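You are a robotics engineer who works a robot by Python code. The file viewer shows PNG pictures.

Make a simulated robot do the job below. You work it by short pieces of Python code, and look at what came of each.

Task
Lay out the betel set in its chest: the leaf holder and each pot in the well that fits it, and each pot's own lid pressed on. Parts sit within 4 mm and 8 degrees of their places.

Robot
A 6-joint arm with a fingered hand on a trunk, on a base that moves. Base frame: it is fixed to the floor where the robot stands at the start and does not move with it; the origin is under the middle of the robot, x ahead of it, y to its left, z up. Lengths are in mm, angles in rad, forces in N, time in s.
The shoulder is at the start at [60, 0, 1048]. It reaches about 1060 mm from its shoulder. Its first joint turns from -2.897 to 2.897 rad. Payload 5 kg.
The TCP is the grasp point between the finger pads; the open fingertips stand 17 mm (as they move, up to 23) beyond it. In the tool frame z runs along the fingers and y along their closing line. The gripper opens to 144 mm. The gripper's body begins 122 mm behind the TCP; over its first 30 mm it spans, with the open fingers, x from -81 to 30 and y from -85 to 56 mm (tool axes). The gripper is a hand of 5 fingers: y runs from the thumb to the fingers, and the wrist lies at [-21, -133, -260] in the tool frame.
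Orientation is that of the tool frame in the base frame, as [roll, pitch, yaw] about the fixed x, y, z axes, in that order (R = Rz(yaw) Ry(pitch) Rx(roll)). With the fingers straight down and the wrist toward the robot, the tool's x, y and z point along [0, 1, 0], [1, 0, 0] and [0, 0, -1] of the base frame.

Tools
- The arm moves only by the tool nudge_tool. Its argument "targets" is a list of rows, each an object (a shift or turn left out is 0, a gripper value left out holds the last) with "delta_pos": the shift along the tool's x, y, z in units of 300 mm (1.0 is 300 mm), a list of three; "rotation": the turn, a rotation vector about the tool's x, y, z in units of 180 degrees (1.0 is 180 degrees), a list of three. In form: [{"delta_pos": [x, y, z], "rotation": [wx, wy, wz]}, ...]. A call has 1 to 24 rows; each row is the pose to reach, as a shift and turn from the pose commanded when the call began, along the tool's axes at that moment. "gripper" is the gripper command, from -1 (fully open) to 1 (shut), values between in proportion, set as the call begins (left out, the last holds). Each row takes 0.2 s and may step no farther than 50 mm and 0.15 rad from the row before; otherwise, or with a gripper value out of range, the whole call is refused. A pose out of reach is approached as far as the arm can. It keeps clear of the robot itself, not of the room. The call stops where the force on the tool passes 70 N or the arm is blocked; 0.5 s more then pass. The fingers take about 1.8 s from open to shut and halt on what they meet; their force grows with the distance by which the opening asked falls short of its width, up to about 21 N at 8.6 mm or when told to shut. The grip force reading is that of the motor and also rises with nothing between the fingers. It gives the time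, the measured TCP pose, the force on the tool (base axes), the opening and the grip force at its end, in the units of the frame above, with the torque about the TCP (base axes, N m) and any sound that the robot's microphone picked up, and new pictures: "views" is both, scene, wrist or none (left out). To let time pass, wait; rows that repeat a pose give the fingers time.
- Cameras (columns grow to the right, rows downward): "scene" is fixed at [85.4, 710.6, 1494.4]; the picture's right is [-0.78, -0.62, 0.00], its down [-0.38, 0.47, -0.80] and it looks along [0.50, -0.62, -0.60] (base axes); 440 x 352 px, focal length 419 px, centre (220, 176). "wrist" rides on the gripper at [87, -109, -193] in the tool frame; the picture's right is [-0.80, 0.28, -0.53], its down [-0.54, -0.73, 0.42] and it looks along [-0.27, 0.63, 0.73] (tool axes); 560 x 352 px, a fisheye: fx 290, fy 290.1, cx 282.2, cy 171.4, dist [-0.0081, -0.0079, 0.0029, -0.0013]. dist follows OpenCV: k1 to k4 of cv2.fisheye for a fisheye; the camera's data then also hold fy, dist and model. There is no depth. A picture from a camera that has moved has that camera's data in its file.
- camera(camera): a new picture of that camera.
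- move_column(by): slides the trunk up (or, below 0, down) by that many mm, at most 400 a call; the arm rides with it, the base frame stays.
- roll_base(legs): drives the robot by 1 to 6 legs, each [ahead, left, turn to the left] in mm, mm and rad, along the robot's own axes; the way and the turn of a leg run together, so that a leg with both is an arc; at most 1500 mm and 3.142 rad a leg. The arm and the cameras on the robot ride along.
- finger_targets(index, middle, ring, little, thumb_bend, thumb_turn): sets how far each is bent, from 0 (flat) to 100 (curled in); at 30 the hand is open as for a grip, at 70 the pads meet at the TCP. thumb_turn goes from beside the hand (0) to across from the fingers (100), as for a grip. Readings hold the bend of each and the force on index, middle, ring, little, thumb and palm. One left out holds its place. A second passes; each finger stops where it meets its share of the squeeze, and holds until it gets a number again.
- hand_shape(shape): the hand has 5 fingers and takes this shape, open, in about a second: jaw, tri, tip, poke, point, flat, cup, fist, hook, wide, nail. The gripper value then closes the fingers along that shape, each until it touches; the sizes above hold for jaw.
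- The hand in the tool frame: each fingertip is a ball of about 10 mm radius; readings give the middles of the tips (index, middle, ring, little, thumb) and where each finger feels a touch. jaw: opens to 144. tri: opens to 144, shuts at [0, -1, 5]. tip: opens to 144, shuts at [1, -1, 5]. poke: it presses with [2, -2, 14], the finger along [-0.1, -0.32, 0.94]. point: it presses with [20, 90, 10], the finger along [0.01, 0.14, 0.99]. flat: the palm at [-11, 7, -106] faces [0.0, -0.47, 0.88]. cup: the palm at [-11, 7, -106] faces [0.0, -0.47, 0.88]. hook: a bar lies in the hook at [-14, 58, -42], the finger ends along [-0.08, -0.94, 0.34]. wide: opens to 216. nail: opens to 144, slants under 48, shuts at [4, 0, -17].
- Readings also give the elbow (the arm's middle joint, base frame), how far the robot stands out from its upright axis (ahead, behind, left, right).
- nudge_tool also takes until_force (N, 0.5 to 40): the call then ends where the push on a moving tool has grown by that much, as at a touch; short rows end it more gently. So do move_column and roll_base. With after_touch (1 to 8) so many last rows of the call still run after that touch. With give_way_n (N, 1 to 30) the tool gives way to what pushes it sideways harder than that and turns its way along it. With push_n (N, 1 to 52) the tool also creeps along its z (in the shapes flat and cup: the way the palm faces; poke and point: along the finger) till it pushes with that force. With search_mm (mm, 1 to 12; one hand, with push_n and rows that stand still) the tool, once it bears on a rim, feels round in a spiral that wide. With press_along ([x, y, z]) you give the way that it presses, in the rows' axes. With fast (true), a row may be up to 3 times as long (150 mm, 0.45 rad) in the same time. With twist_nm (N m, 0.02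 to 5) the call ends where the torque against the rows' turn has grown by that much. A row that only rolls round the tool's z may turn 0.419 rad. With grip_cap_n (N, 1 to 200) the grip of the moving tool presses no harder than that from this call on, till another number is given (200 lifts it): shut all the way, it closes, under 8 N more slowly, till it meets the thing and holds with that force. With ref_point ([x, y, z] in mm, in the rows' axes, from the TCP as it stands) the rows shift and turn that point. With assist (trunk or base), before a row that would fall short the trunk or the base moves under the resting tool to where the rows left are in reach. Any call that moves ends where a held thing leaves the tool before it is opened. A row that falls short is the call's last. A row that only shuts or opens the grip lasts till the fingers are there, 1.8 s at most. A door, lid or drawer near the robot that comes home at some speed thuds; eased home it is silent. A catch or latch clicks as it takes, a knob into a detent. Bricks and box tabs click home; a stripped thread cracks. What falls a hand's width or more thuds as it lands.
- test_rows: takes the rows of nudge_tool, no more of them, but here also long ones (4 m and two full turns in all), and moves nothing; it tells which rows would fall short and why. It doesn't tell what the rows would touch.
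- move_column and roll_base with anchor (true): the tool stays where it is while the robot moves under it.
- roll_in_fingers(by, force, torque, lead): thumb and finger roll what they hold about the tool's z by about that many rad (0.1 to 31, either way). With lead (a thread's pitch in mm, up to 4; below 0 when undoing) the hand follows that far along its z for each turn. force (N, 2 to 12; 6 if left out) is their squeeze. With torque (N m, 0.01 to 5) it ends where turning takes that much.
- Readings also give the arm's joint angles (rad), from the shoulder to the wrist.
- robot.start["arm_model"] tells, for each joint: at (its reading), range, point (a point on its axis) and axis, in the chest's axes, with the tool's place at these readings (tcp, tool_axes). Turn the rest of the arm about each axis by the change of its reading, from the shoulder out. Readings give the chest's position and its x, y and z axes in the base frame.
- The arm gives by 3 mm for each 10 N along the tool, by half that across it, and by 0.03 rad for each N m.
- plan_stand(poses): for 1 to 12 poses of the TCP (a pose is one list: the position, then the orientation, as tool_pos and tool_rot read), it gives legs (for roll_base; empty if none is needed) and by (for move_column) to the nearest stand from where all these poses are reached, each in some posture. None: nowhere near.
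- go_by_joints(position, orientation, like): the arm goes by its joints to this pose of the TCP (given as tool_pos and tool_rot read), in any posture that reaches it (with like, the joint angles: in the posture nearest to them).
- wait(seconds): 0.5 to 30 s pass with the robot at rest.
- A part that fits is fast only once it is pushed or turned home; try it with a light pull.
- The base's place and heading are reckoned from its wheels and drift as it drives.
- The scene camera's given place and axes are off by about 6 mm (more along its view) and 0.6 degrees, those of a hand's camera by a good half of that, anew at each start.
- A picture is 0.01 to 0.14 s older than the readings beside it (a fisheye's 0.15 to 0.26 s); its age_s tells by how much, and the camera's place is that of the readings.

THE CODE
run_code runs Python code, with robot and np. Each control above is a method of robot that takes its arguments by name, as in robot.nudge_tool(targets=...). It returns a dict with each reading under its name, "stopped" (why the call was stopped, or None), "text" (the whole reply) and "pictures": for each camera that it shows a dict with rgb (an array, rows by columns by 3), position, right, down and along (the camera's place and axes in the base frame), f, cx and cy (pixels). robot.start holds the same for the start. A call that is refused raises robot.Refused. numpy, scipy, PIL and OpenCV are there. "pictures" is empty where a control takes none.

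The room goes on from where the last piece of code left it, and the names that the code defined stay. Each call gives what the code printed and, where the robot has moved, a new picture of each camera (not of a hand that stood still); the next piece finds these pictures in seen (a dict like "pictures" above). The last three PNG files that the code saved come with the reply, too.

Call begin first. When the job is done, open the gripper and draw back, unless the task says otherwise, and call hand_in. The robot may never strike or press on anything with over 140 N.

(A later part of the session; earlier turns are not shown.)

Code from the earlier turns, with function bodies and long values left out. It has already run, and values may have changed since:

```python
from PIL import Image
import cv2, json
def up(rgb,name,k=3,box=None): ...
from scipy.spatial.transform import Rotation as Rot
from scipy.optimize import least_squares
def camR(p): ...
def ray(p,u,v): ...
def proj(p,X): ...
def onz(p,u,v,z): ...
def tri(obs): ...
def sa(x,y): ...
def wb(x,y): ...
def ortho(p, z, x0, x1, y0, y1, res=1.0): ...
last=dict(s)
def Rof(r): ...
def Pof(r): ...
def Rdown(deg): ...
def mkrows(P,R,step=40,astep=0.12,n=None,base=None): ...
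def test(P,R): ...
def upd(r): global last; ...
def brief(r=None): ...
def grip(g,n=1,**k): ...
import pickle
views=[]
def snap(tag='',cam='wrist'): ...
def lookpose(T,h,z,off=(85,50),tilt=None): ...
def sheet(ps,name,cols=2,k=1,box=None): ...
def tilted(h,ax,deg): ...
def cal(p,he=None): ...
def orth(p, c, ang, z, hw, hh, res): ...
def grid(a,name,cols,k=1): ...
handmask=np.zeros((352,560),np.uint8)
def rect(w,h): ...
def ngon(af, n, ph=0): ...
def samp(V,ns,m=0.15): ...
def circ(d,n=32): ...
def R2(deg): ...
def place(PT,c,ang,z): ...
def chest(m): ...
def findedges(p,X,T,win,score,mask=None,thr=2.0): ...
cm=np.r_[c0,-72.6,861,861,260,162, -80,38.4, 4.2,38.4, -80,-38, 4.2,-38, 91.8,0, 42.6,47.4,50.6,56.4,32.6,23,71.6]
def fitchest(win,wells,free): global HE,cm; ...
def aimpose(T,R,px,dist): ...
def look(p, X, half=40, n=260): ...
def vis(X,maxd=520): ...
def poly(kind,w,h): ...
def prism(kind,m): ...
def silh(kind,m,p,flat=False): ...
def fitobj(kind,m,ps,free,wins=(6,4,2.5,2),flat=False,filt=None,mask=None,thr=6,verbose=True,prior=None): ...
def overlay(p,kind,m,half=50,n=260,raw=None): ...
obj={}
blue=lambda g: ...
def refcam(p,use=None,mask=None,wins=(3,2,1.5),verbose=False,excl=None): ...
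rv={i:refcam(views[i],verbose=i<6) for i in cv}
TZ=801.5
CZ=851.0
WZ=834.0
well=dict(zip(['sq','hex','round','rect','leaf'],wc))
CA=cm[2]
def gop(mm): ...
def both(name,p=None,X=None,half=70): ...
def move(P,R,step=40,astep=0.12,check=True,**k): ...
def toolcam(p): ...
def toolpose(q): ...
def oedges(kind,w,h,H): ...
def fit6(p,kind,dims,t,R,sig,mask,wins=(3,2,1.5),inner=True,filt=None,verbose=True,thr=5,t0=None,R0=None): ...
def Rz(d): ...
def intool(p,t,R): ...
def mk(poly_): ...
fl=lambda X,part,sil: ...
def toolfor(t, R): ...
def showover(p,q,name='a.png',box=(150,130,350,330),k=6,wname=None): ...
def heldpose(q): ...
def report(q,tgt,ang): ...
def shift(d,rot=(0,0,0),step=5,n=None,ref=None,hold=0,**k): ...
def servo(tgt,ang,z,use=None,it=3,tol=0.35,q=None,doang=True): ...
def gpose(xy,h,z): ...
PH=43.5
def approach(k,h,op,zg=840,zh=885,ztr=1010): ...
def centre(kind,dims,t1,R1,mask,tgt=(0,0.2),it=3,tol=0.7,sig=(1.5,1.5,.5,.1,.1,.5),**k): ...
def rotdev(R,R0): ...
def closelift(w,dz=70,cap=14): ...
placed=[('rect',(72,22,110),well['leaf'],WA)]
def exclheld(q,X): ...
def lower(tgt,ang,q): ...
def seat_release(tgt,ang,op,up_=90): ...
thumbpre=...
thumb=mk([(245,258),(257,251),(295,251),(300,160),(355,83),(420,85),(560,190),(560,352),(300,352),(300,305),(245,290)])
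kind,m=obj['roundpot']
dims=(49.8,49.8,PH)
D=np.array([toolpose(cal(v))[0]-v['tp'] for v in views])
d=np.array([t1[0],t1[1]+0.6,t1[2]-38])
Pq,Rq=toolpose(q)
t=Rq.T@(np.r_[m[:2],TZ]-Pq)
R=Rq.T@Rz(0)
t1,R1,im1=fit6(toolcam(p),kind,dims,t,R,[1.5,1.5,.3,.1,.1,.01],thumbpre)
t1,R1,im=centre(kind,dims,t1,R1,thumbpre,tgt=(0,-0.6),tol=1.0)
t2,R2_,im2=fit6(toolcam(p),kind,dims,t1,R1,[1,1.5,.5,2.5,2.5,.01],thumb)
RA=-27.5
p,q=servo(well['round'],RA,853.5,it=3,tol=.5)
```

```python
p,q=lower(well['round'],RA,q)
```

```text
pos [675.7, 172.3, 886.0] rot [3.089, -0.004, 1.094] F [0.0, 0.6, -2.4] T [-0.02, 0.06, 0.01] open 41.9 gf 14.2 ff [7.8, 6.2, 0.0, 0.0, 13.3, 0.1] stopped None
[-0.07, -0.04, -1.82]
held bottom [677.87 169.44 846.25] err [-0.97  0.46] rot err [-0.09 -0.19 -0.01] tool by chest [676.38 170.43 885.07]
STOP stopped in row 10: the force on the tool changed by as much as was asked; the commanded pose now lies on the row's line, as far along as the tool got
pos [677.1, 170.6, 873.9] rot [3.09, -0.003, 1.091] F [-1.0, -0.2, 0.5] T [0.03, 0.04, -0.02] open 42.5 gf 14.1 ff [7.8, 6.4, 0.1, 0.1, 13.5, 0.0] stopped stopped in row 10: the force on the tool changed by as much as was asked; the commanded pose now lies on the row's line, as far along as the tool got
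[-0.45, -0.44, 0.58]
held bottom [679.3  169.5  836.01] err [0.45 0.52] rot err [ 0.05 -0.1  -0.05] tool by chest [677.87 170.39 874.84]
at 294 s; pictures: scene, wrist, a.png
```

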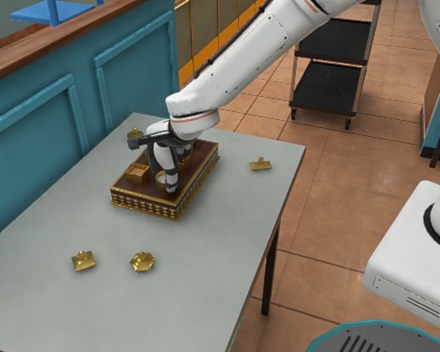

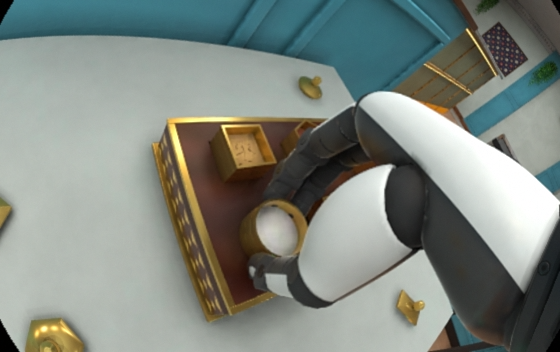

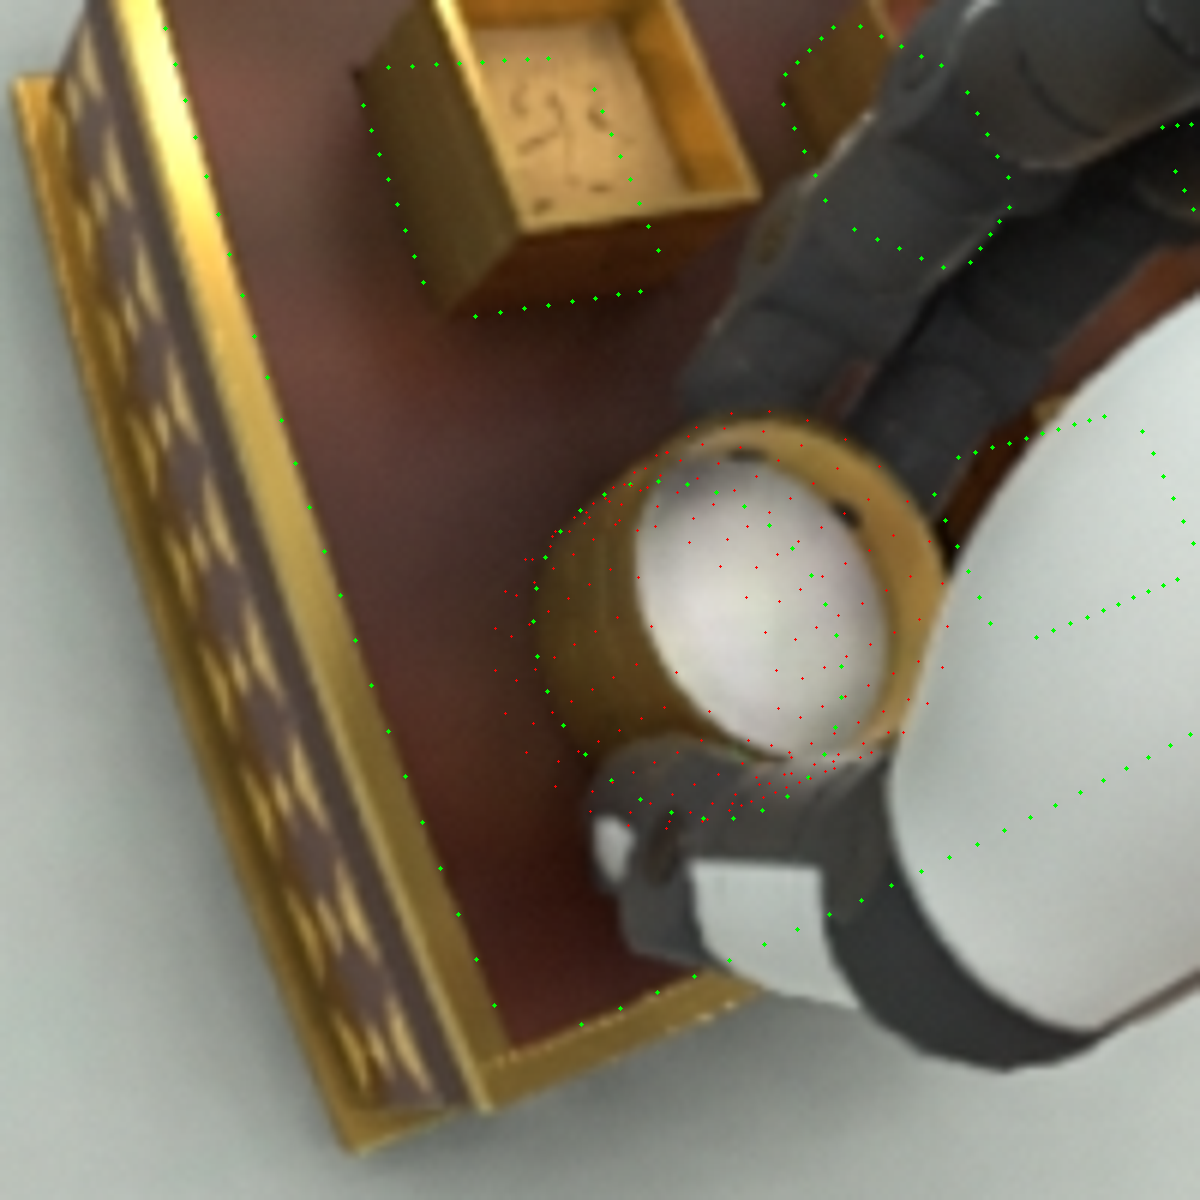

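```python
pa=seat_release(well['round'],RA,58,up_=130)
placed.append(('round',(50,50,PH),well['round'],CA))
upd(robot.hand_shape(shape='tip')); grip(gop(30),2)
n3=len(views)
for T,h,z,off in [((728,140),-30,990,(90,30)),((728,140),17,985,(90,20)),((728,140),50,985,(90,20)),((728,140),-65,990,(90,30)),((728,140),0,985,(85,-60))]:
    P,R=lookpose(T,h,z,off)
    try: move(P,R)
    except RuntimeError: continue
    snap('pots')
sheet(views[n3:],'a.png',3,1.6,(0,0,330,352))
pickle.dump(views,open('views.pkl','wb'))
```

```text
pos [678.0, 171.7, 875.3] rot [3.09, -0.005, 1.091] F [0.4, -0.4, 4.2] T [0.01, 0.06, 0.0] open 42.7 gf 14.1 ff [8.7, 6.9, 0.0, 0.0, 13.7, 0.0] stopped None
[0.66, -0.47, 3.55]
held bottom [679.   169.2  835.46] err [0.15 0.22] rot err [ 0.15 -0.17 -0.08] tool by chest [677.52 170.02 874.29]
pos [677.7, 172.2, 874.5] rot [3.086, -0.004, 1.094] F [-0.5, 0.5, 0.7] T [-0.02, 0.04, 0.03] open 58.1 gf 0.0 ff [0.1, 0.0, 0.0, 0.0, 0.0, 0.1] stopped None
pos [677.5, 170.7, 902.2] rot [3.086, -0.004, 1.094] F [-0.4, -0.2, -0.2] T [0.0, -0.02, 0.0] open 58.3 gf 0.0 ff [0.2, 0.0, 0.0, 0.0, 0.1, 0.1] stopped None
at 319 s; pictures: scene, wrist, a.png
```

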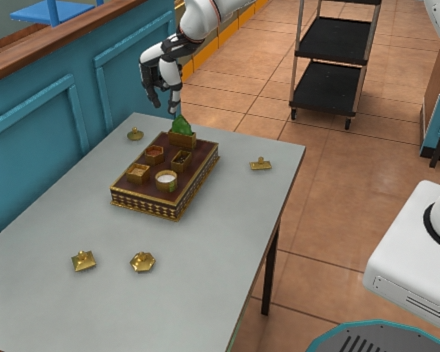

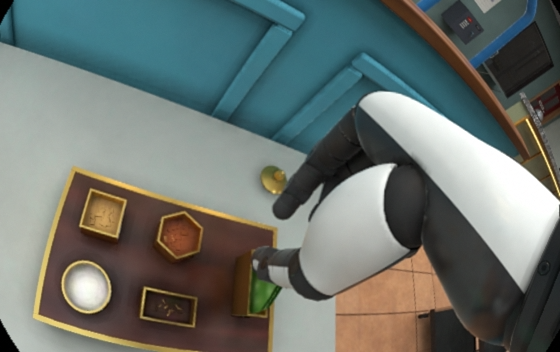

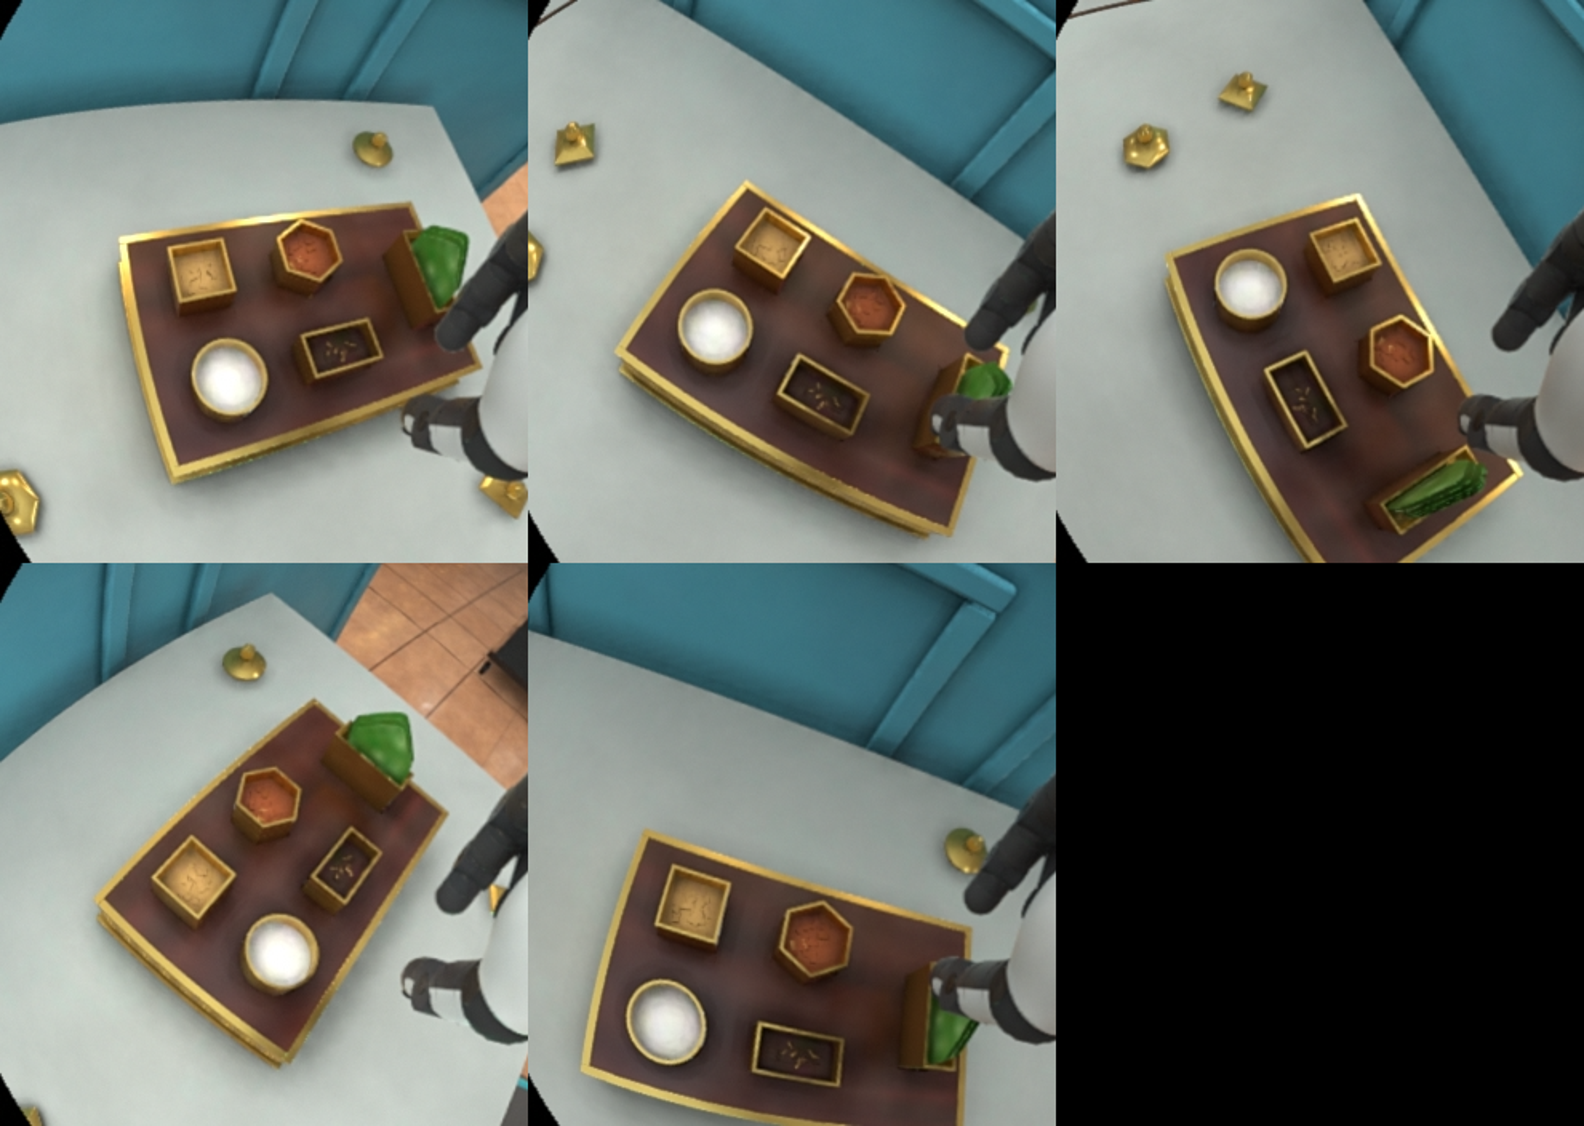

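```python
noheld=lambda q,X: exclplaced(q,X)
def exclplaced(q,X):
    o=np.zeros(len(X),bool); uvX=proj(q,X)
    for kd,dm,c,a in placed:
        V=poly(kd,dm[0],dm[1])@R2(a).T+c; V=np.vstack([np.c_[V,0*V[:,0]+CZ],np.c_[V,0*V[:,0]+WZ+dm[2]]])
        hull=cv2.convexHull(proj(q,V).astype(np.float32))
        o|=np.array([cv2.pointPolygonTest(hull,(float(a),float(b)),True)>-4 for a,b in uvX])
    return o
qs=[refcam(v,use=[],excl=exclplaced,verbose=True) for v in views[n3:]]
def rimpts(kind,m):
    PT=circ(m[4],36) if kind=='round' else samp(poly(kind,m[4],m[5]),[{'rect':9,'sq':9,'hex':6}[kind]])
    return place(PT,m[:2],m[2],m[3])
green=lambda g:g[...,1]
def fitrim(kind,m,qs,free,wins=(2.5,2,1.5),mask=None,filt=None,score=green):
    m=np.array(m,float)
    for win in wins:
        X,T=rimpts(kind,m); obs=[]
        for q in qs:
            ok,e,n,b=findedges(q,X,T,win,score,mask=mask,thr=10)
            if filt: ok&=filt(q,X,T)
            obs.append((q,ok,e,n))
        def res(x,split=False):
            mm=m.copy();mm[free]=x;X=rimpts(kind,mm)[0]
            o=[((proj(q,X[ok])-e[ok])*n[ok]).sum(1) for q,ok,e,n in obs if ok.any()]
            return o if split else np.concatenate(o)
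        r=least_squares(res,m[free],loss='soft_l1',f_scale=.3); m[free]=r.x
    print(kind,m,'rms',np.array([np.sqrt(np.mean(a**2)) for a in res(r.x,True)]),[int(o[1].sum()) for o in obs]); return m
rim={}
for k,w,h in [('sq',42,42),('hex',47,47),('round',50,50),('rect',56,32)]:
    rim[k]=fitrim(k,[*well[k],CA,878,w,h],qs,{'sq':[0,1,2,3,4],'hex':[0,1,2,3,4],'round':[0,1,3,4],'rect':[0,1,2,3,4,5]}[k]); print('   off well',rim[k][:2]-well[k],rim[k][2]-CA)
grid([orth(q,cm[:2],CA+90,rim['sq'][3],140,90,0.35) for q in qs[1:5]],'a.png',2)
```

```text
refcam [ 0.12  1.04 -0.25  0.44 -0.03  0.53] n 90 rms 0.11
refcam [-1.27 -0.95 -2.4  -0.03  0.36 -0.39] n 93 rms 0.12
refcam [ 0.82 -0.84 -2.27  0.06 -0.08  0.59] n 88 rms 0.10
refcam [-0.79 -0.51 -0.93  1.08 -0.23  0.68] n 114 rms 0.18
refcam [-1.26 -0.08 -0.02  0.07  0.05 -0.24] n 91 rms 0.12
sq [752.73 192.27 -71.82 879.12  42.8   42.  ] rms [0.11 0.14 0.11 0.08 0.16] [36, 36, 36, 36, 36]
   off well [-0.38 -0.08] 0.6731830286022102
hex [779.6  110.78 -72.65 879.28  47.98  47.  ] rms [0.14 0.16 0.18 0.19 0.15] [36, 34, 36, 36, 36]
   off well [0.9  0.18] -0.15332136987846923
round [679.27 169.35 -72.49 878.77  50.93  50.  ] rms [0.2  0.14 0.14 0.21 0.14] [36, 36, 36, 32, 36]
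   off well [0.43 0.37] 0.0
rect [704.22  87.82 -72.49 879.01  56.83  32.8 ] rms [0.14 0.17 0.15 0.27 0.17] [36, 36, 36, 36, 36]
   off well [-0.41  0.62] 0.001297875373666102
at 319 s; pictures: a.png
```

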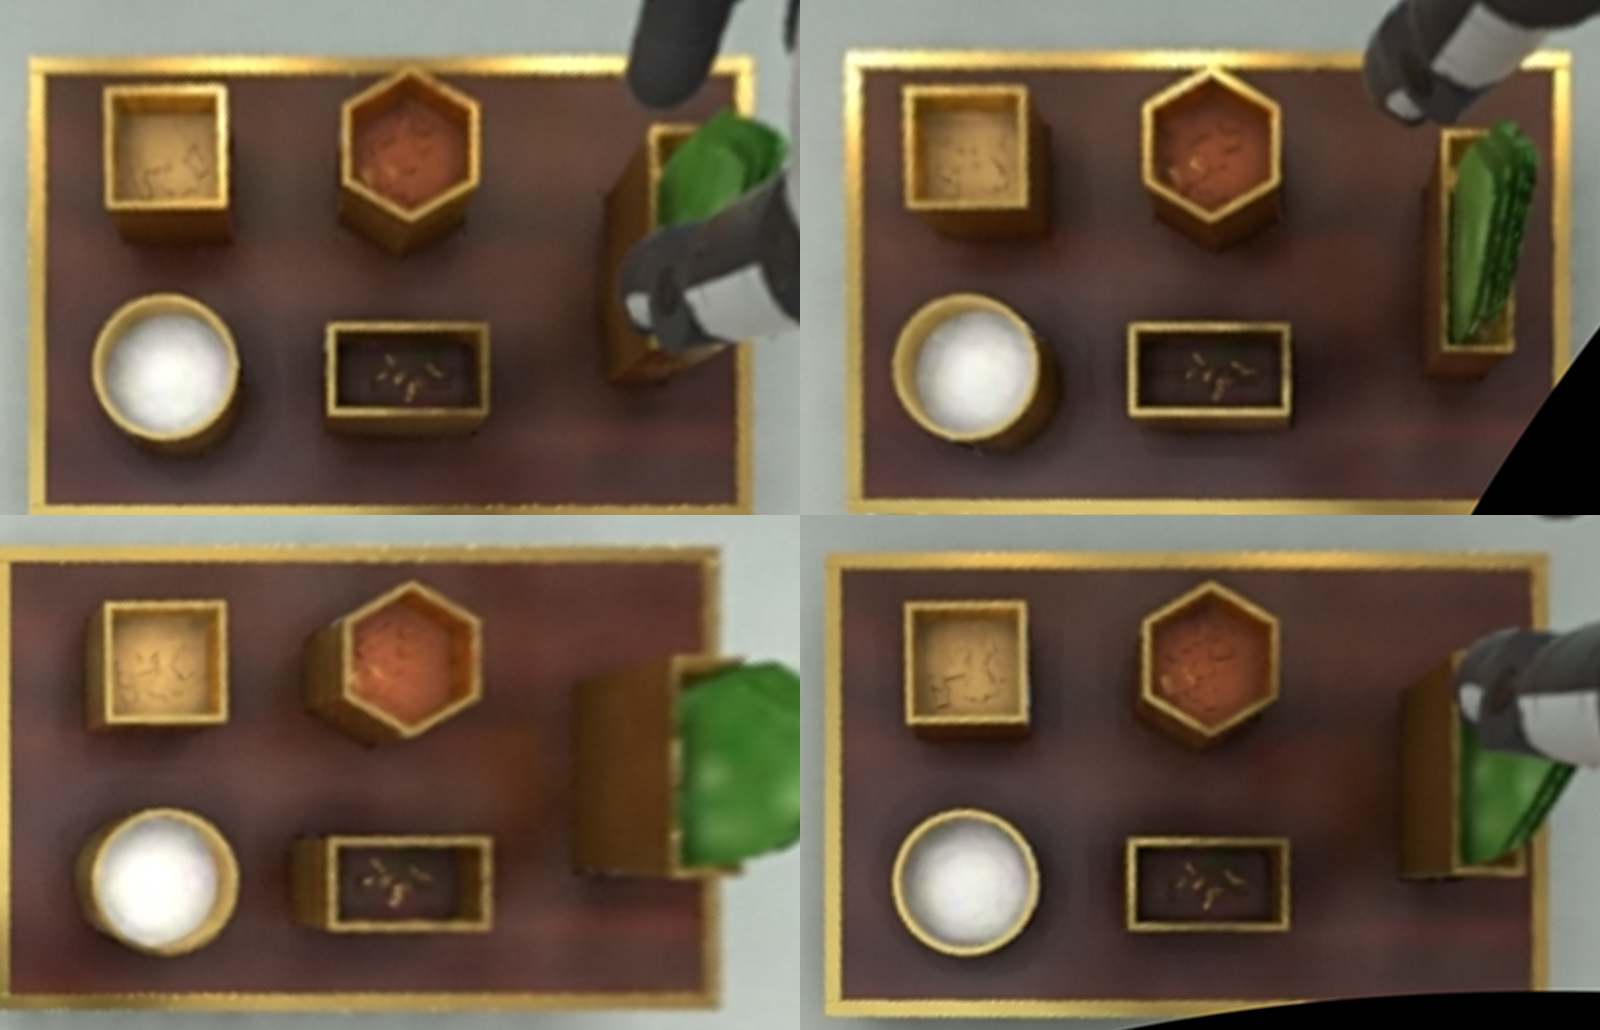

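```python
LZ=806.0
def lidmodel(kind,dims):
    PT=circ(dims[0],40) if kind=='round' else samp(poly(kind,*dims[:2]),[{'rect':10,'sq':10,'hex':7}[kind]],0.12)
    return place(PT,np.zeros(2),0,0)
# lid frame: origin at plate-edge centre; knob centre 17 above
def fitlid(p,kind,dims,t,R,sig,mask,wins=(3,2,1.5),verbose=True,thr=5,score=None,filt=None,box=(215,175,325,285)):
    X0,T0=lidmodel(kind,dims); x=np.zeros(6); piv=np.array([0,0,17.])
    def pose(x):
        Rn=R@Rot.from_rotvec(np.radians(x[3:])).as_matrix(); return t+R@(x[:3]+piv)-Rn@piv,Rn
    for win in wins:
        tt,RR=pose(x)
        ok,e,n,b=findedges(p,X0@RR.T+tt,T0@RR.T,win,score or blue,mask=mask,thr=thr)
        kn=proj(p,tt+RR@piv)[0]; ok&=np.linalg.norm(e-kn,axis=1)>290*10.5/np.linalg.norm(tt-p['position'])
        if filt: ok&=filt(X0,e)
        def res(y):
            tt,RR=pose(y); return np.r_[((proj(p,X0[ok]@RR.T+tt)-e[ok])*n[ok]).sum(1),y*0.4/np.array(sig)]
        r=least_squares(res,x,loss='soft_l1',f_scale=.4); x=r.x
    tt,RR=pose(x)
    if verbose: print('lid d',x,'n',ok.sum(),'rms %.2f'%np.sqrt(np.mean(r.fun[:-6]**2)))
    k=7; im=np.array(Image.fromarray(p['rgb'][box[1]:box[3],box[0]:box[2]]).resize(((box[2]-box[0])*k,(box[3]-box[1])*k),Image.BICUBIC))
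    for q in proj(p,np.vstack([X0,piv])@RR.T+tt): cv2.circle(im,tuple(int(a) for a in (q-box[:2]+.5)*k),2,(255,0,0),-1)
    for q in e[ok]: cv2.circle(im,tuple(int(a) for a in (q-box[:2]+.5)*k),1,(0,255,255),-1)
    return tt,RR,im
def avgtool(p):
    P,R=toolpose(cal(p)); return (P+p['tp'])/2,Rot.from_matrix([R,p['tR']]).mean().as_matrix()
def lidhover(k,h,zh=862,ztr=1010,op=38):
    kind,m=obj[k]
    if Pof(last)[2]<ztr-15: move([*Pof(last)[:2],ztr],Rof(last),step=25)
    grip(gop(op),2)
    move(*gpose(m[:2],h,ztr)); move(*gpose(m[:2],h,zh),step=25)
    p=snap('hover'); brief(); print(last['joint angles'],last['fingertips'])
    Pq,Rq=avgtool(p); t=Rq.T@(np.r_[m[:2],LZ]-Pq); R=Rq.T@Rz(m[2]); print(t)
    return fitlid(toolcam(p),kind,m[5:7],t,R,[1.5,1.5,.8,.2,.2,1 if kind!='round' else .01],handmask,box=(195,185,305,295))
k='rectlid'; kind,m=obj[k]
t1,R1,im1=lidhover(k,m[2]-90); print(t1); grid([im1],'a.png',1)
```

```text
pos [579.1, -97.5, 863.9] rot [3.137, 0.004, 0.789] F [0.2, 0.1, 0.3] T [-0.02, 0.01, 0.01] open 39.6 gf 0.1 ff [0.0, 0.0, 0.0, 0.1, 0.0, 0.0] stopped None
[0.04, 0.335, 0.0, 2.231, -1.545, 0.497, 1.906] [[0.5, 28.6, 4.6], [-12.2, -4.7, -67.5], [-34.8, -9.8, -77.8], [-52.0, -11.5, -88.2], [-0.8, -29.7, 4.0]]
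[ 2.66 -3.13 57.43]
lid d [-0.32 -0.37  0.46 -0.04  0.    0.09] n 21 rms 0.14
[ 2.34 -2.75 56.97]
at 325 s; pictures: scene, wrist, a.png
```

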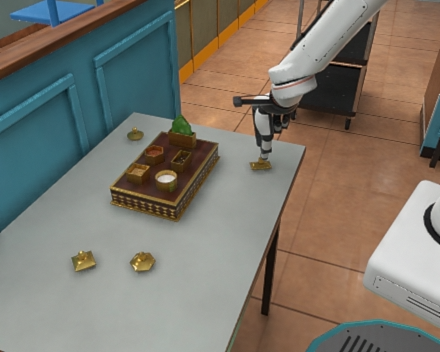

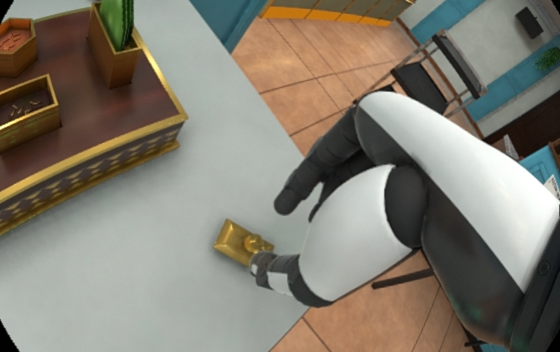

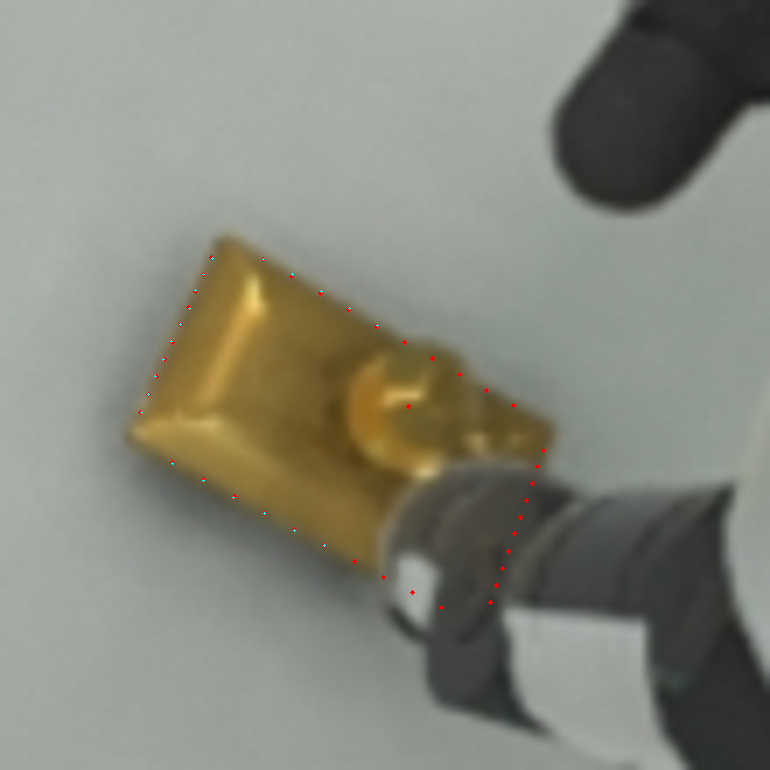

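```python
tipmask=mk([(247,256),(259,248),(295,250),(297,215),(272,218),(270,200),(300,160),(355,83),(420,85),(560,190),(560,352),(300,352),(300,305),(247,286)])
def lidcentre(kind,dims,t1,R1,tgt=(0.3,-0.3,21.8),it=4,tol=0.6):
    im=None
    for i in range(it):
        d=t1-np.array(tgt)
        if np.linalg.norm(d[:2])<tol and abs(d[2])<1.0: break
        shift(Rof(last)@d,step=5,until_force=2.5); p=snap('pre'); brief()
        Pq,Rq=avgtool(p); t=t1-d; t[2]=(t[2]+Pq[2]-LZ)/2
        t1,R1,im=fitlid(toolcam(p),kind,dims,t,R1,[1.5,1.5,.5,.15,.15,.7 if kind!='round' else .01],tipmask); print('in tool',t1,'z by readings',Pq[2]-LZ)
    return t1,R1,im
t1,R1,im1=lidcentre(kind,m[5:7],t1,R1); grid([im1],'a.png',1); print(last['fingertips'])
```

```text
pos [579.5, -93.9, 828.8] rot [3.137, 0.004, 0.789] F [0.3, -0.4, -0.5] T [-0.02, 0.02, -0.01] open 39.6 gf 0.1 ff [0.0, 0.1, 0.0, 0.0, 0.0, 0.0] stopped None
lid d [ 0.13  0.67  1.37 -0.04  0.07 -0.07] n 24 rms 0.20
in tool [ 0.39 -0.96 21.38] z by readings 23.721667115161154
pos [578.9, -91.3, 828.2] rot [3.137, 0.004, 0.789] F [0.3, -0.2, -0.3] T [0.0, 0.01, 0.0] open 39.6 gf 0.0 ff [0.0, 0.1, 0.0, 0.1, 0.0, 0.1] stopped None
lid d [-0.42 -0.62  2.05 -0.02  0.07 -0.1 ] n 24 rms 0.21
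in tool [-0.15  0.33 20.06] z by readings 22.406973704023812
pos [577.8, -92.2, 830.5] rot [3.137, 0.004, 0.789] F [0.2, -0.8, 0.1] T [0.04, 0.01, 0.0] open 39.6 gf 0.0 ff [0.0, 0.0, 0.1, 0.0, 0.0, 0.1] stopped None
lid d [-0.17 -0.3   2.01 -0.03  0.07  0.  ] n 25 rms 0.17
in tool [ 0.1   0.01 21.2 ] z by readings 24.633738705280848
[[0.5, 28.6, 4.6], [-12.2, -4.7, -67.5], [-34.8, -9.8, -77.8], [-52.0, -11.5, -88.2], [-0.8, -29.7, 4.0]]
at 330 s; pictures: scene, wrist, a.png
```

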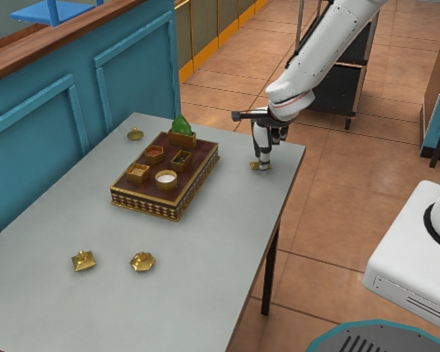

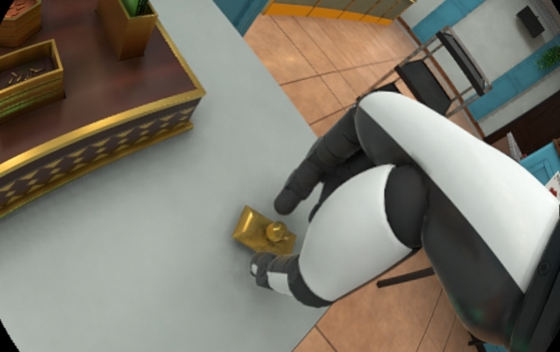

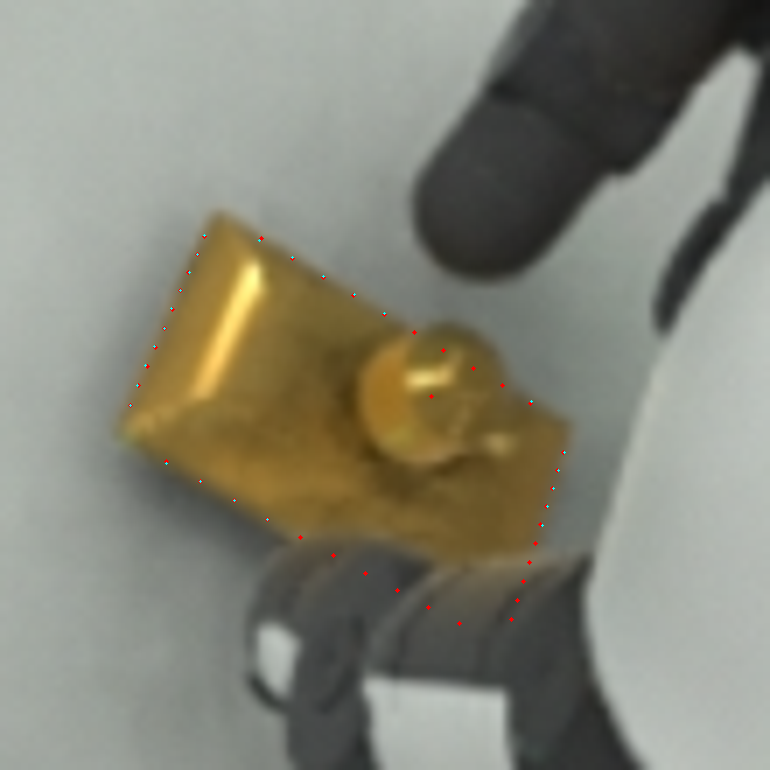

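```python
def safe_ref(v):
    try:
        i=[j for j,w in enumerate(views) if w is v][0]
        if i in rv: return rv[i]
        X,T,L=chest(cm); uv=proj(cal(v),X[L==0]); ok=(uv[:,0]>5)&(uv[:,0]<555)&(uv[:,1]>5)&(uv[:,1]<347)
        ok[ok]&=handmask[uv[ok,1].astype(int),uv[ok,0].astype(int)]==0
        if ok.sum()<25 or v['tag'] in('lift','over','in','grip'): return cal(v)
        return refcam(v,use=[],excl=exclplaced)
    except Exception as e: print(e); return cal(v)
for k in ['rectlid','sqlid','hexlid','roundlid']:
    kind,m=obj[k]; v=vis(np.r_[m[:2],807],450)
    if k=='rectlid': v=v+[len(views)-j for j in (1,2,3,4)]
    v=[i for i in v if not (k=='roundlid' and i==23)]
    ps=[safe_ref(views[i]) for i in v]; print(k,v)
    mm,ob=fitobj(kind,m,ps,[0,1,2,4,5]+([6] if kind=='rect' else []) if kind!='round' else [0,1,4,5],wins=(3,2,2),flat=True,mask=tipmask,
        filt=lambda p,X,part,e,n: np.linalg.norm(e-proj(p,[m[0],m[1],823])[0],axis=1)>290*11/np.linalg.norm(p['position']-[m[0],m[1],823]))
    obj[k]=(kind,mm)
q=refcam(views[-1],use=[],excl=exclplaced,verbose=True); Pq,Rq=toolpose(q); m=obj['rectlid'][1]; print(Pq,Rq.T@(np.r_[m[:2],m[4]]-Pq))
```

```text
rectlid [94, 96, 11, 10, 22, 96, 95, 94, 93]
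rect [579.6  -94.47  45.3  805.7  806.2   57.03  33.33] rms [0.26 0.18 0.23 0.26 0.27 0.18 0.41 0.26 1.62] [19, 20, 32, 29, 28, 20, 18, 19, 6]
sqlid [62, 61, 60, 58, 59, 57, 56, 55, 17, 18, 63, 47, 48, 16, 87, 46, 44, 45, 43, 65, 66]
sq [682.39 425.28 -24.11 804.32 804.82  42.79  42.  ] rms [0.44 0.46 0.36 0.57 0.43 0.6  0.26 0.66 0.27 0.83 0.57 0.37 0.43 0.5  0.59 0.31 0.4  0.38 0.54 0.66 0.59] [27, 27, 27, 27, 27, 27, 27, 27, 30, 32, 27, 26, 26, 26, 26, 26, 26, 26, 26, 28, 28]
hexlid [17, 65, 66, 18, 16, 63, 64, 15, 14, 67, 40, 41, 39]
hex [581.92 349.41  13.17 805.18 805.68  47.62  47.  ] rms [0.22 0.35 0.39 0.56 0.19 1.09 0.24 0.26 0.75 0.58 0.5  0.37 0.37] [30, 25, 25, 30, 30, 30, 25, 30, 12, 26, 26, 26, 26]
roundlid [36, 35, 34, 32, 33, 31, 30, 29, 76, 77, 78, 75, 37, 79, 8]
round [968.72  12.92   0.   805.18 805.68  51.35  50.  ] rms [0.32 0.33 1.04 0.38 0.62 0.77 0.77 0.65 0.27 0.24 0.33 0.16 0.46 0.44 0.5 ] [21, 21, 20, 21, 21, 20, 22, 21, 20, 20, 20, 20, 24, 20, 24]
refcam [-1.   -0.49  0.99 -0.15 -0.27 -0.12] n 36 rms 0.10
[579.32 -92.05 830.74] [-1.4   1.84 24.55]
at 330 s; pictures: none, as the robot has not moved
```

```python
LZ=805.8
k='rectlid'; kind,m=obj[k]; ldims=m[5:7]
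t1,R1,im1=fitlid(toolcam(views[-1]),kind,ldims,np.array([-1.4,1.84,24.6]),R1,[1.5,1.5,.3,.15,.15,.7],tipmask); print(t1)
t1,R1,im1=lidcentre(kind,ldims,t1,R1,tgt=(0.3,-0.3,22.0)); print(last['fingertips'])
ppre=views[-1]
grip(gop(23),2); brief(); print(last['fingertips'])
grip(1,3,grip_cap_n=4); brief(); print(last['fingertips'],last.get('touch'))
p=snap('grip')
sheet([ppre,p],'a.png',2,7,(215,175,325,285))
```

```text
lid d [ 0.23  0.15  0.18 -0.02  0.07 -0.01] n 25 rms 0.17
[-1.19  1.7  24.42]
pos [579.2, -95.5, 828.7] rot [3.137, 0.004, 0.789] F [0.4, 0.7, 0.1] T [0.0, -0.02, 0.0] open 39.6 gf 0.2 ff [0.0, 0.1, 0.0, 0.1, 0.0, 0.0] stopped None
lid d [ 0.32  0.6   0.1  -0.    0.03  0.06] n 24 rms 0.12
in tool [ 0.61 -0.9  22.08] z by readings 22.355638364165088
pos [578.7, -94.7, 826.8] rot [3.137, 0.004, 0.789] F [0.2, 0.6, 0.8] T [-0.01, 0.04, -0.01] open 39.6 gf 0.1 ff [0.0, 0.1, 0.0, 0.0, 0.0, 0.1] stopped None
lid d [-0.76 -0.18  0.24 -0.01  0.03 -0.13] n 22 rms 0.14
in tool [-0.47 -0.11 21.74] z by readings 21.97821479845493
pos [578.5, -94.7, 827.8] rot [3.137, 0.004, 0.789] F [-0.4, -0.4, 0.0] T [-0.02, -0.02, -0.02] open 39.6 gf 0.0 ff [0.0, 0.0, 0.0, 0.0, 0.0, 0.0] stopped None
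lid d [ 0.53  0.16  0.22 -0.01  0.04  0.13] n 24 rms 0.14
in tool [ 0.82 -0.46 21.69] z by readings 21.808642136190315
[[0.5, 28.6, 4.6], [-12.2, -4.7, -67.5], [-34.8, -9.8, -77.8], [-52.0, -11.5, -88.2], [-0.8, -29.7, 4.0]]
pos [578.5, -94.7, 827.7] rot [3.137, 0.004, 0.789] F [-0.1, -0.2, -1.4] T [-0.02, -0.02, 0.04] open 24.5 gf 0.0 ff [0.0, 0.0, 0.0, 0.1, 0.1, 0.0] stopped None
[[1.7, 20.0, 5.2], [-12.2, -4.7, -67.5], [-35.4, -10.2, -79.0], [-52.5, -11.7, -88.4], [-0.5, -22.9, 3.9]]
pos [578.8, -95.2, 828.2] rot [3.137, 0.004, 0.789] F [-0.2, 0.5, -0.4] T [0.03, 0.03, 0.01] open 11.2 gf 4.5 ff [3.8, 0.0, 0.1, 0.0, 3.8, 0.1] stopped None
[[1.2, 15.2, 5.6], [-12.1, -5.1, -78.4], [-36.4, -8.9, -87.3], [-52.0, -9.9, -95.8], [-0.1, -18.5, 3.4]] [[0.4, 7.3, 6.0], None, None, None, [0.3, -8.1, 3.5]]
at 337 s; pictures: scene, wrist, a.png
```

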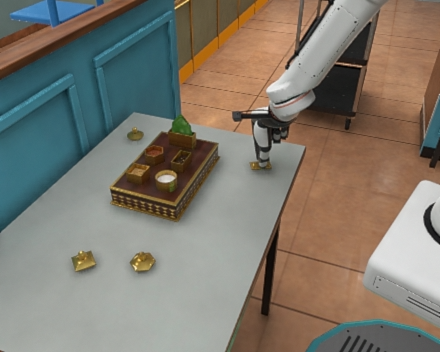

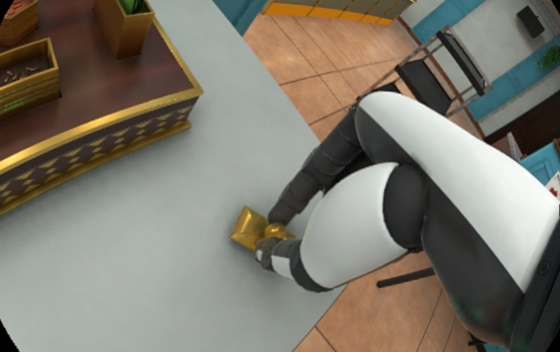

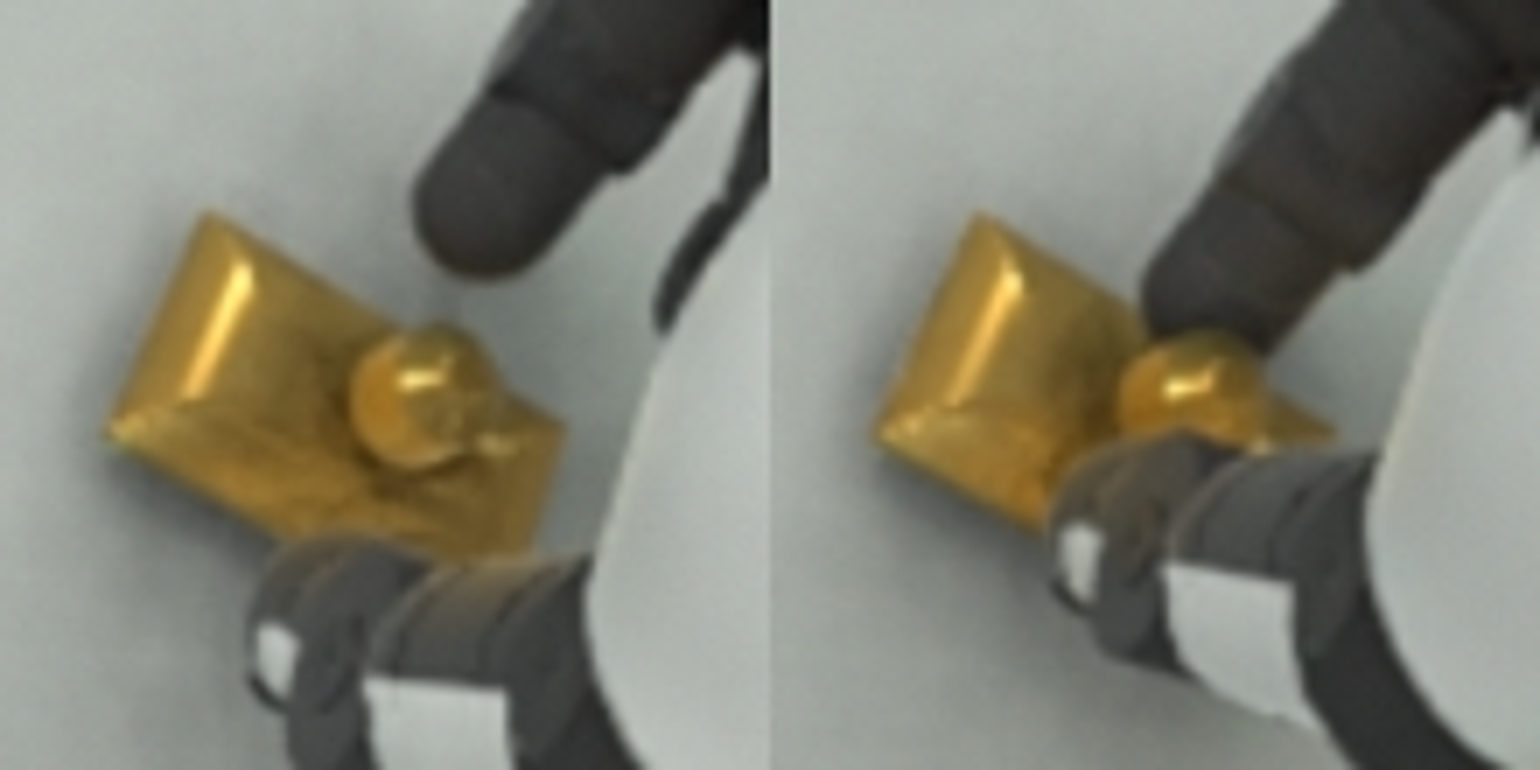

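```python
pinch=mk([(251,243),(262,234),(297,236),(297,222),(266,222),(264,211),(300,160),(355,83),(420,85),(560,190),(560,352),(300,352),(300,300),(251,276)])
grip(1,3,grip_cap_n=7); brief(); print(last['fingertips'],last.get('touch'))
shift([0,0,12],step=3); p0=snap('lift'); brief()
t2,R2_,im2=fitlid(toolcam(p0),kind,ldims,t1,R1,[1,1.5,.5,5,4,4],pinch); print(t2,rotdev(R2_,R1))
shift([0,0,50],step=10); p=snap('lift'); brief(); print(last['mean force'],last['fingertips'],last.get('touch'))
t3,R3,im3=fitlid(toolcam(p),kind,ldims,t1,R1,[1,1.5,.5,5,4,4],pinch); print(t3,rotdev(R3,R1))
grid([im2,im3],'a.png',2)
```

```text
pos [578.8, -95.2, 828.2] rot [3.137, 0.004, 0.789] F [0.7, -0.3, 0.2] T [-0.02, 0.0, -0.02] open 11.2 gf 7.0 ff [7.0, 0.0, 0.1, 0.0, 7.0, 0.1] stopped None
[[1.3, 14.3, 6.3], [-11.9, -2.7, -83.1], [-34.9, -6.0, -91.5], [-52.5, -7.3, -100.6], [-0.6, -16.6, 3.8]] [[0.9, 7.0, 6.2], None, None, None, [0.8, -7.3, 3.6]]
pos [579.4, -96.2, 840.7] rot [3.137, 0.004, 0.789] F [0.2, -0.6, -0.6] T [-0.01, 0.02, 0.03] open 11.3 gf 6.7 ff [7.0, 0.0, 0.0, 0.0, 7.0, 0.0] stopped None
lid d [ 0.44  0.91 -0.06  0.42  0.79  1.66] n 18 rms 0.15
[ 1.02 -1.49 21.75] [ 0.42 -0.79 -1.66]
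pos [578.6, -94.9, 891.3] rot [3.139, 0.006, 0.787] F [0.4, 0.4, -0.3] T [-0.04, 0.0, -0.04] open 8.5 gf 7.0 ff [6.1, 0.0, 0.1, 0.1, 6.3, 0.1] stopped None
[-0.33, 0.09, -0.7] [[1.1, 15.1, 5.4], [-11.9, -2.7, -83.1], [-34.3, -5.7, -92.5], [-52.5, -7.3, -100.6], [0.7, -17.2, 4.2]] [[1.4, 7.0, 6.3], None, None, None, [2.3, -7.3, 5.0]]
lid d [ 0.41  0.32 -0.05  2.35  0.67 -4.5 ] n 19 rms 0.16
[ 1.05 -1.49 21.72] [ 2.34 -0.69  4.5 ]
at 342 s; pictures: scene, wrist, a.png
```

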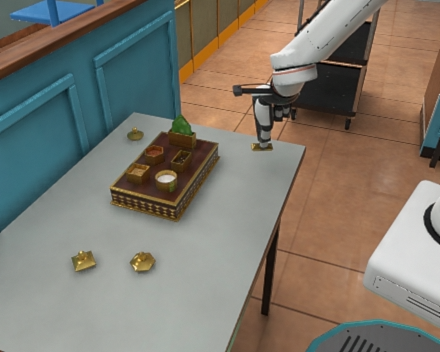

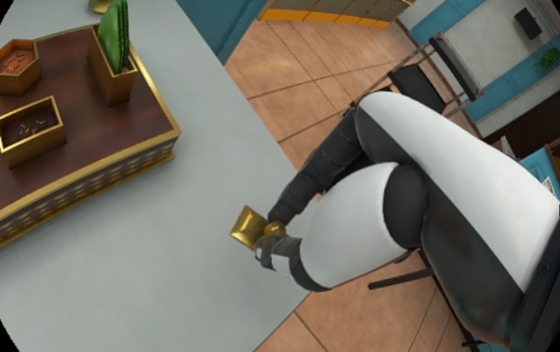

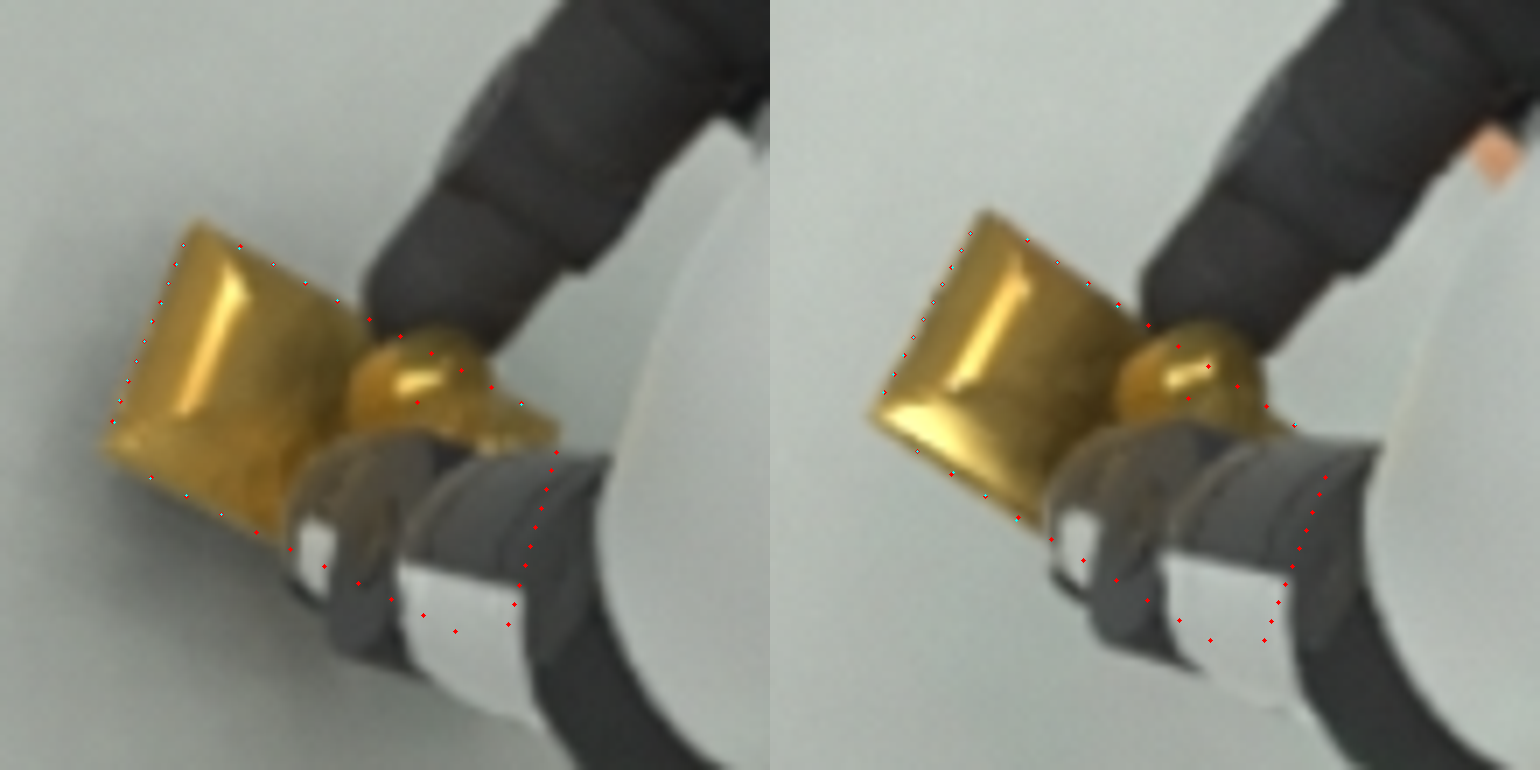

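```python
shift([0,0,-56],step=12); brief()
ims=[]
for i in range(4):
    p=snap('lift'); print(last['clock'],last['opening'],last['fingertips'][0],last['fingertips'][4],last.get('touch'))
    t3,R3,im3=fitlid(toolcam(p),kind,ldims,t1,R1,[1,1.5,.5,5,4,6],pinch,wins=(5,3,2,1.5)); print(t3,rotdev(R3,R1)); ims.append(im3)
    upd(robot.wait(seconds=1.5))
grid([ims[0],ims[-1]],'a.png',2)
```

```text
pos [578.1, -94.8, 833.8] rot [3.139, 0.009, 0.787] F [0.7, 0.0, -0.4] T [0.02, 0.0, 0.02] open 9.2 gf 6.3 ff [6.4, 0.0, 0.0, 0.0, 6.4, 0.0] stopped None
343.5 9.2 [2.1, 13.7, 6.6] [0.7, -17.2, 4.2] [[1.3, 6.9, 5.7], None, None, None, [1.7, -7.8, 4.5]]
lid d [ 1.12  0.62 -0.09  1.25  1.85 -3.62] n 19 rms 0.16
[ 1.4  -1.47 21.76] [ 1.24 -1.86  3.62]
345.5 9.2 [2.1, 13.7, 6.6] [0.7, -17.2, 4.2] [[1.7, 6.8, 5.6], None, None, None, [2.1, -8.0, 5.4]]
lid d [ 1.07  0.63 -0.09  1.25  1.55 -3.44] n 19 rms 0.16
[ 1.44 -1.48 21.76] [ 1.24 -1.55  3.44]
347.5 10.9 [2.1, 13.7, 6.6] [-0.4, -16.6, 3.8] [[0.8, 7.4, 5.9], None, None, None, [1.1, -7.6, 3.0]]
lid d [ 0.49  1.09 -0.08  1.63  1.29  2.01] n 18 rms 0.10
[ 0.91 -2.02 21.75] [ 1.63 -1.3  -2.01]
349.5 10.9 [2.1, 13.7, 6.6] [-0.4, -16.6, 3.8] [[1.0, 6.1, 6.3], None, None, None, [1.0, -7.1, 4.1]]
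lid d [ 0.57  1.01 -0.08  1.97  1.26  1.61] n 18 rms 0.11
[ 1.   -2.05 21.76] [ 1.97 -1.26 -1.61]
at 351 s; pictures: scene, wrist, a.png
```

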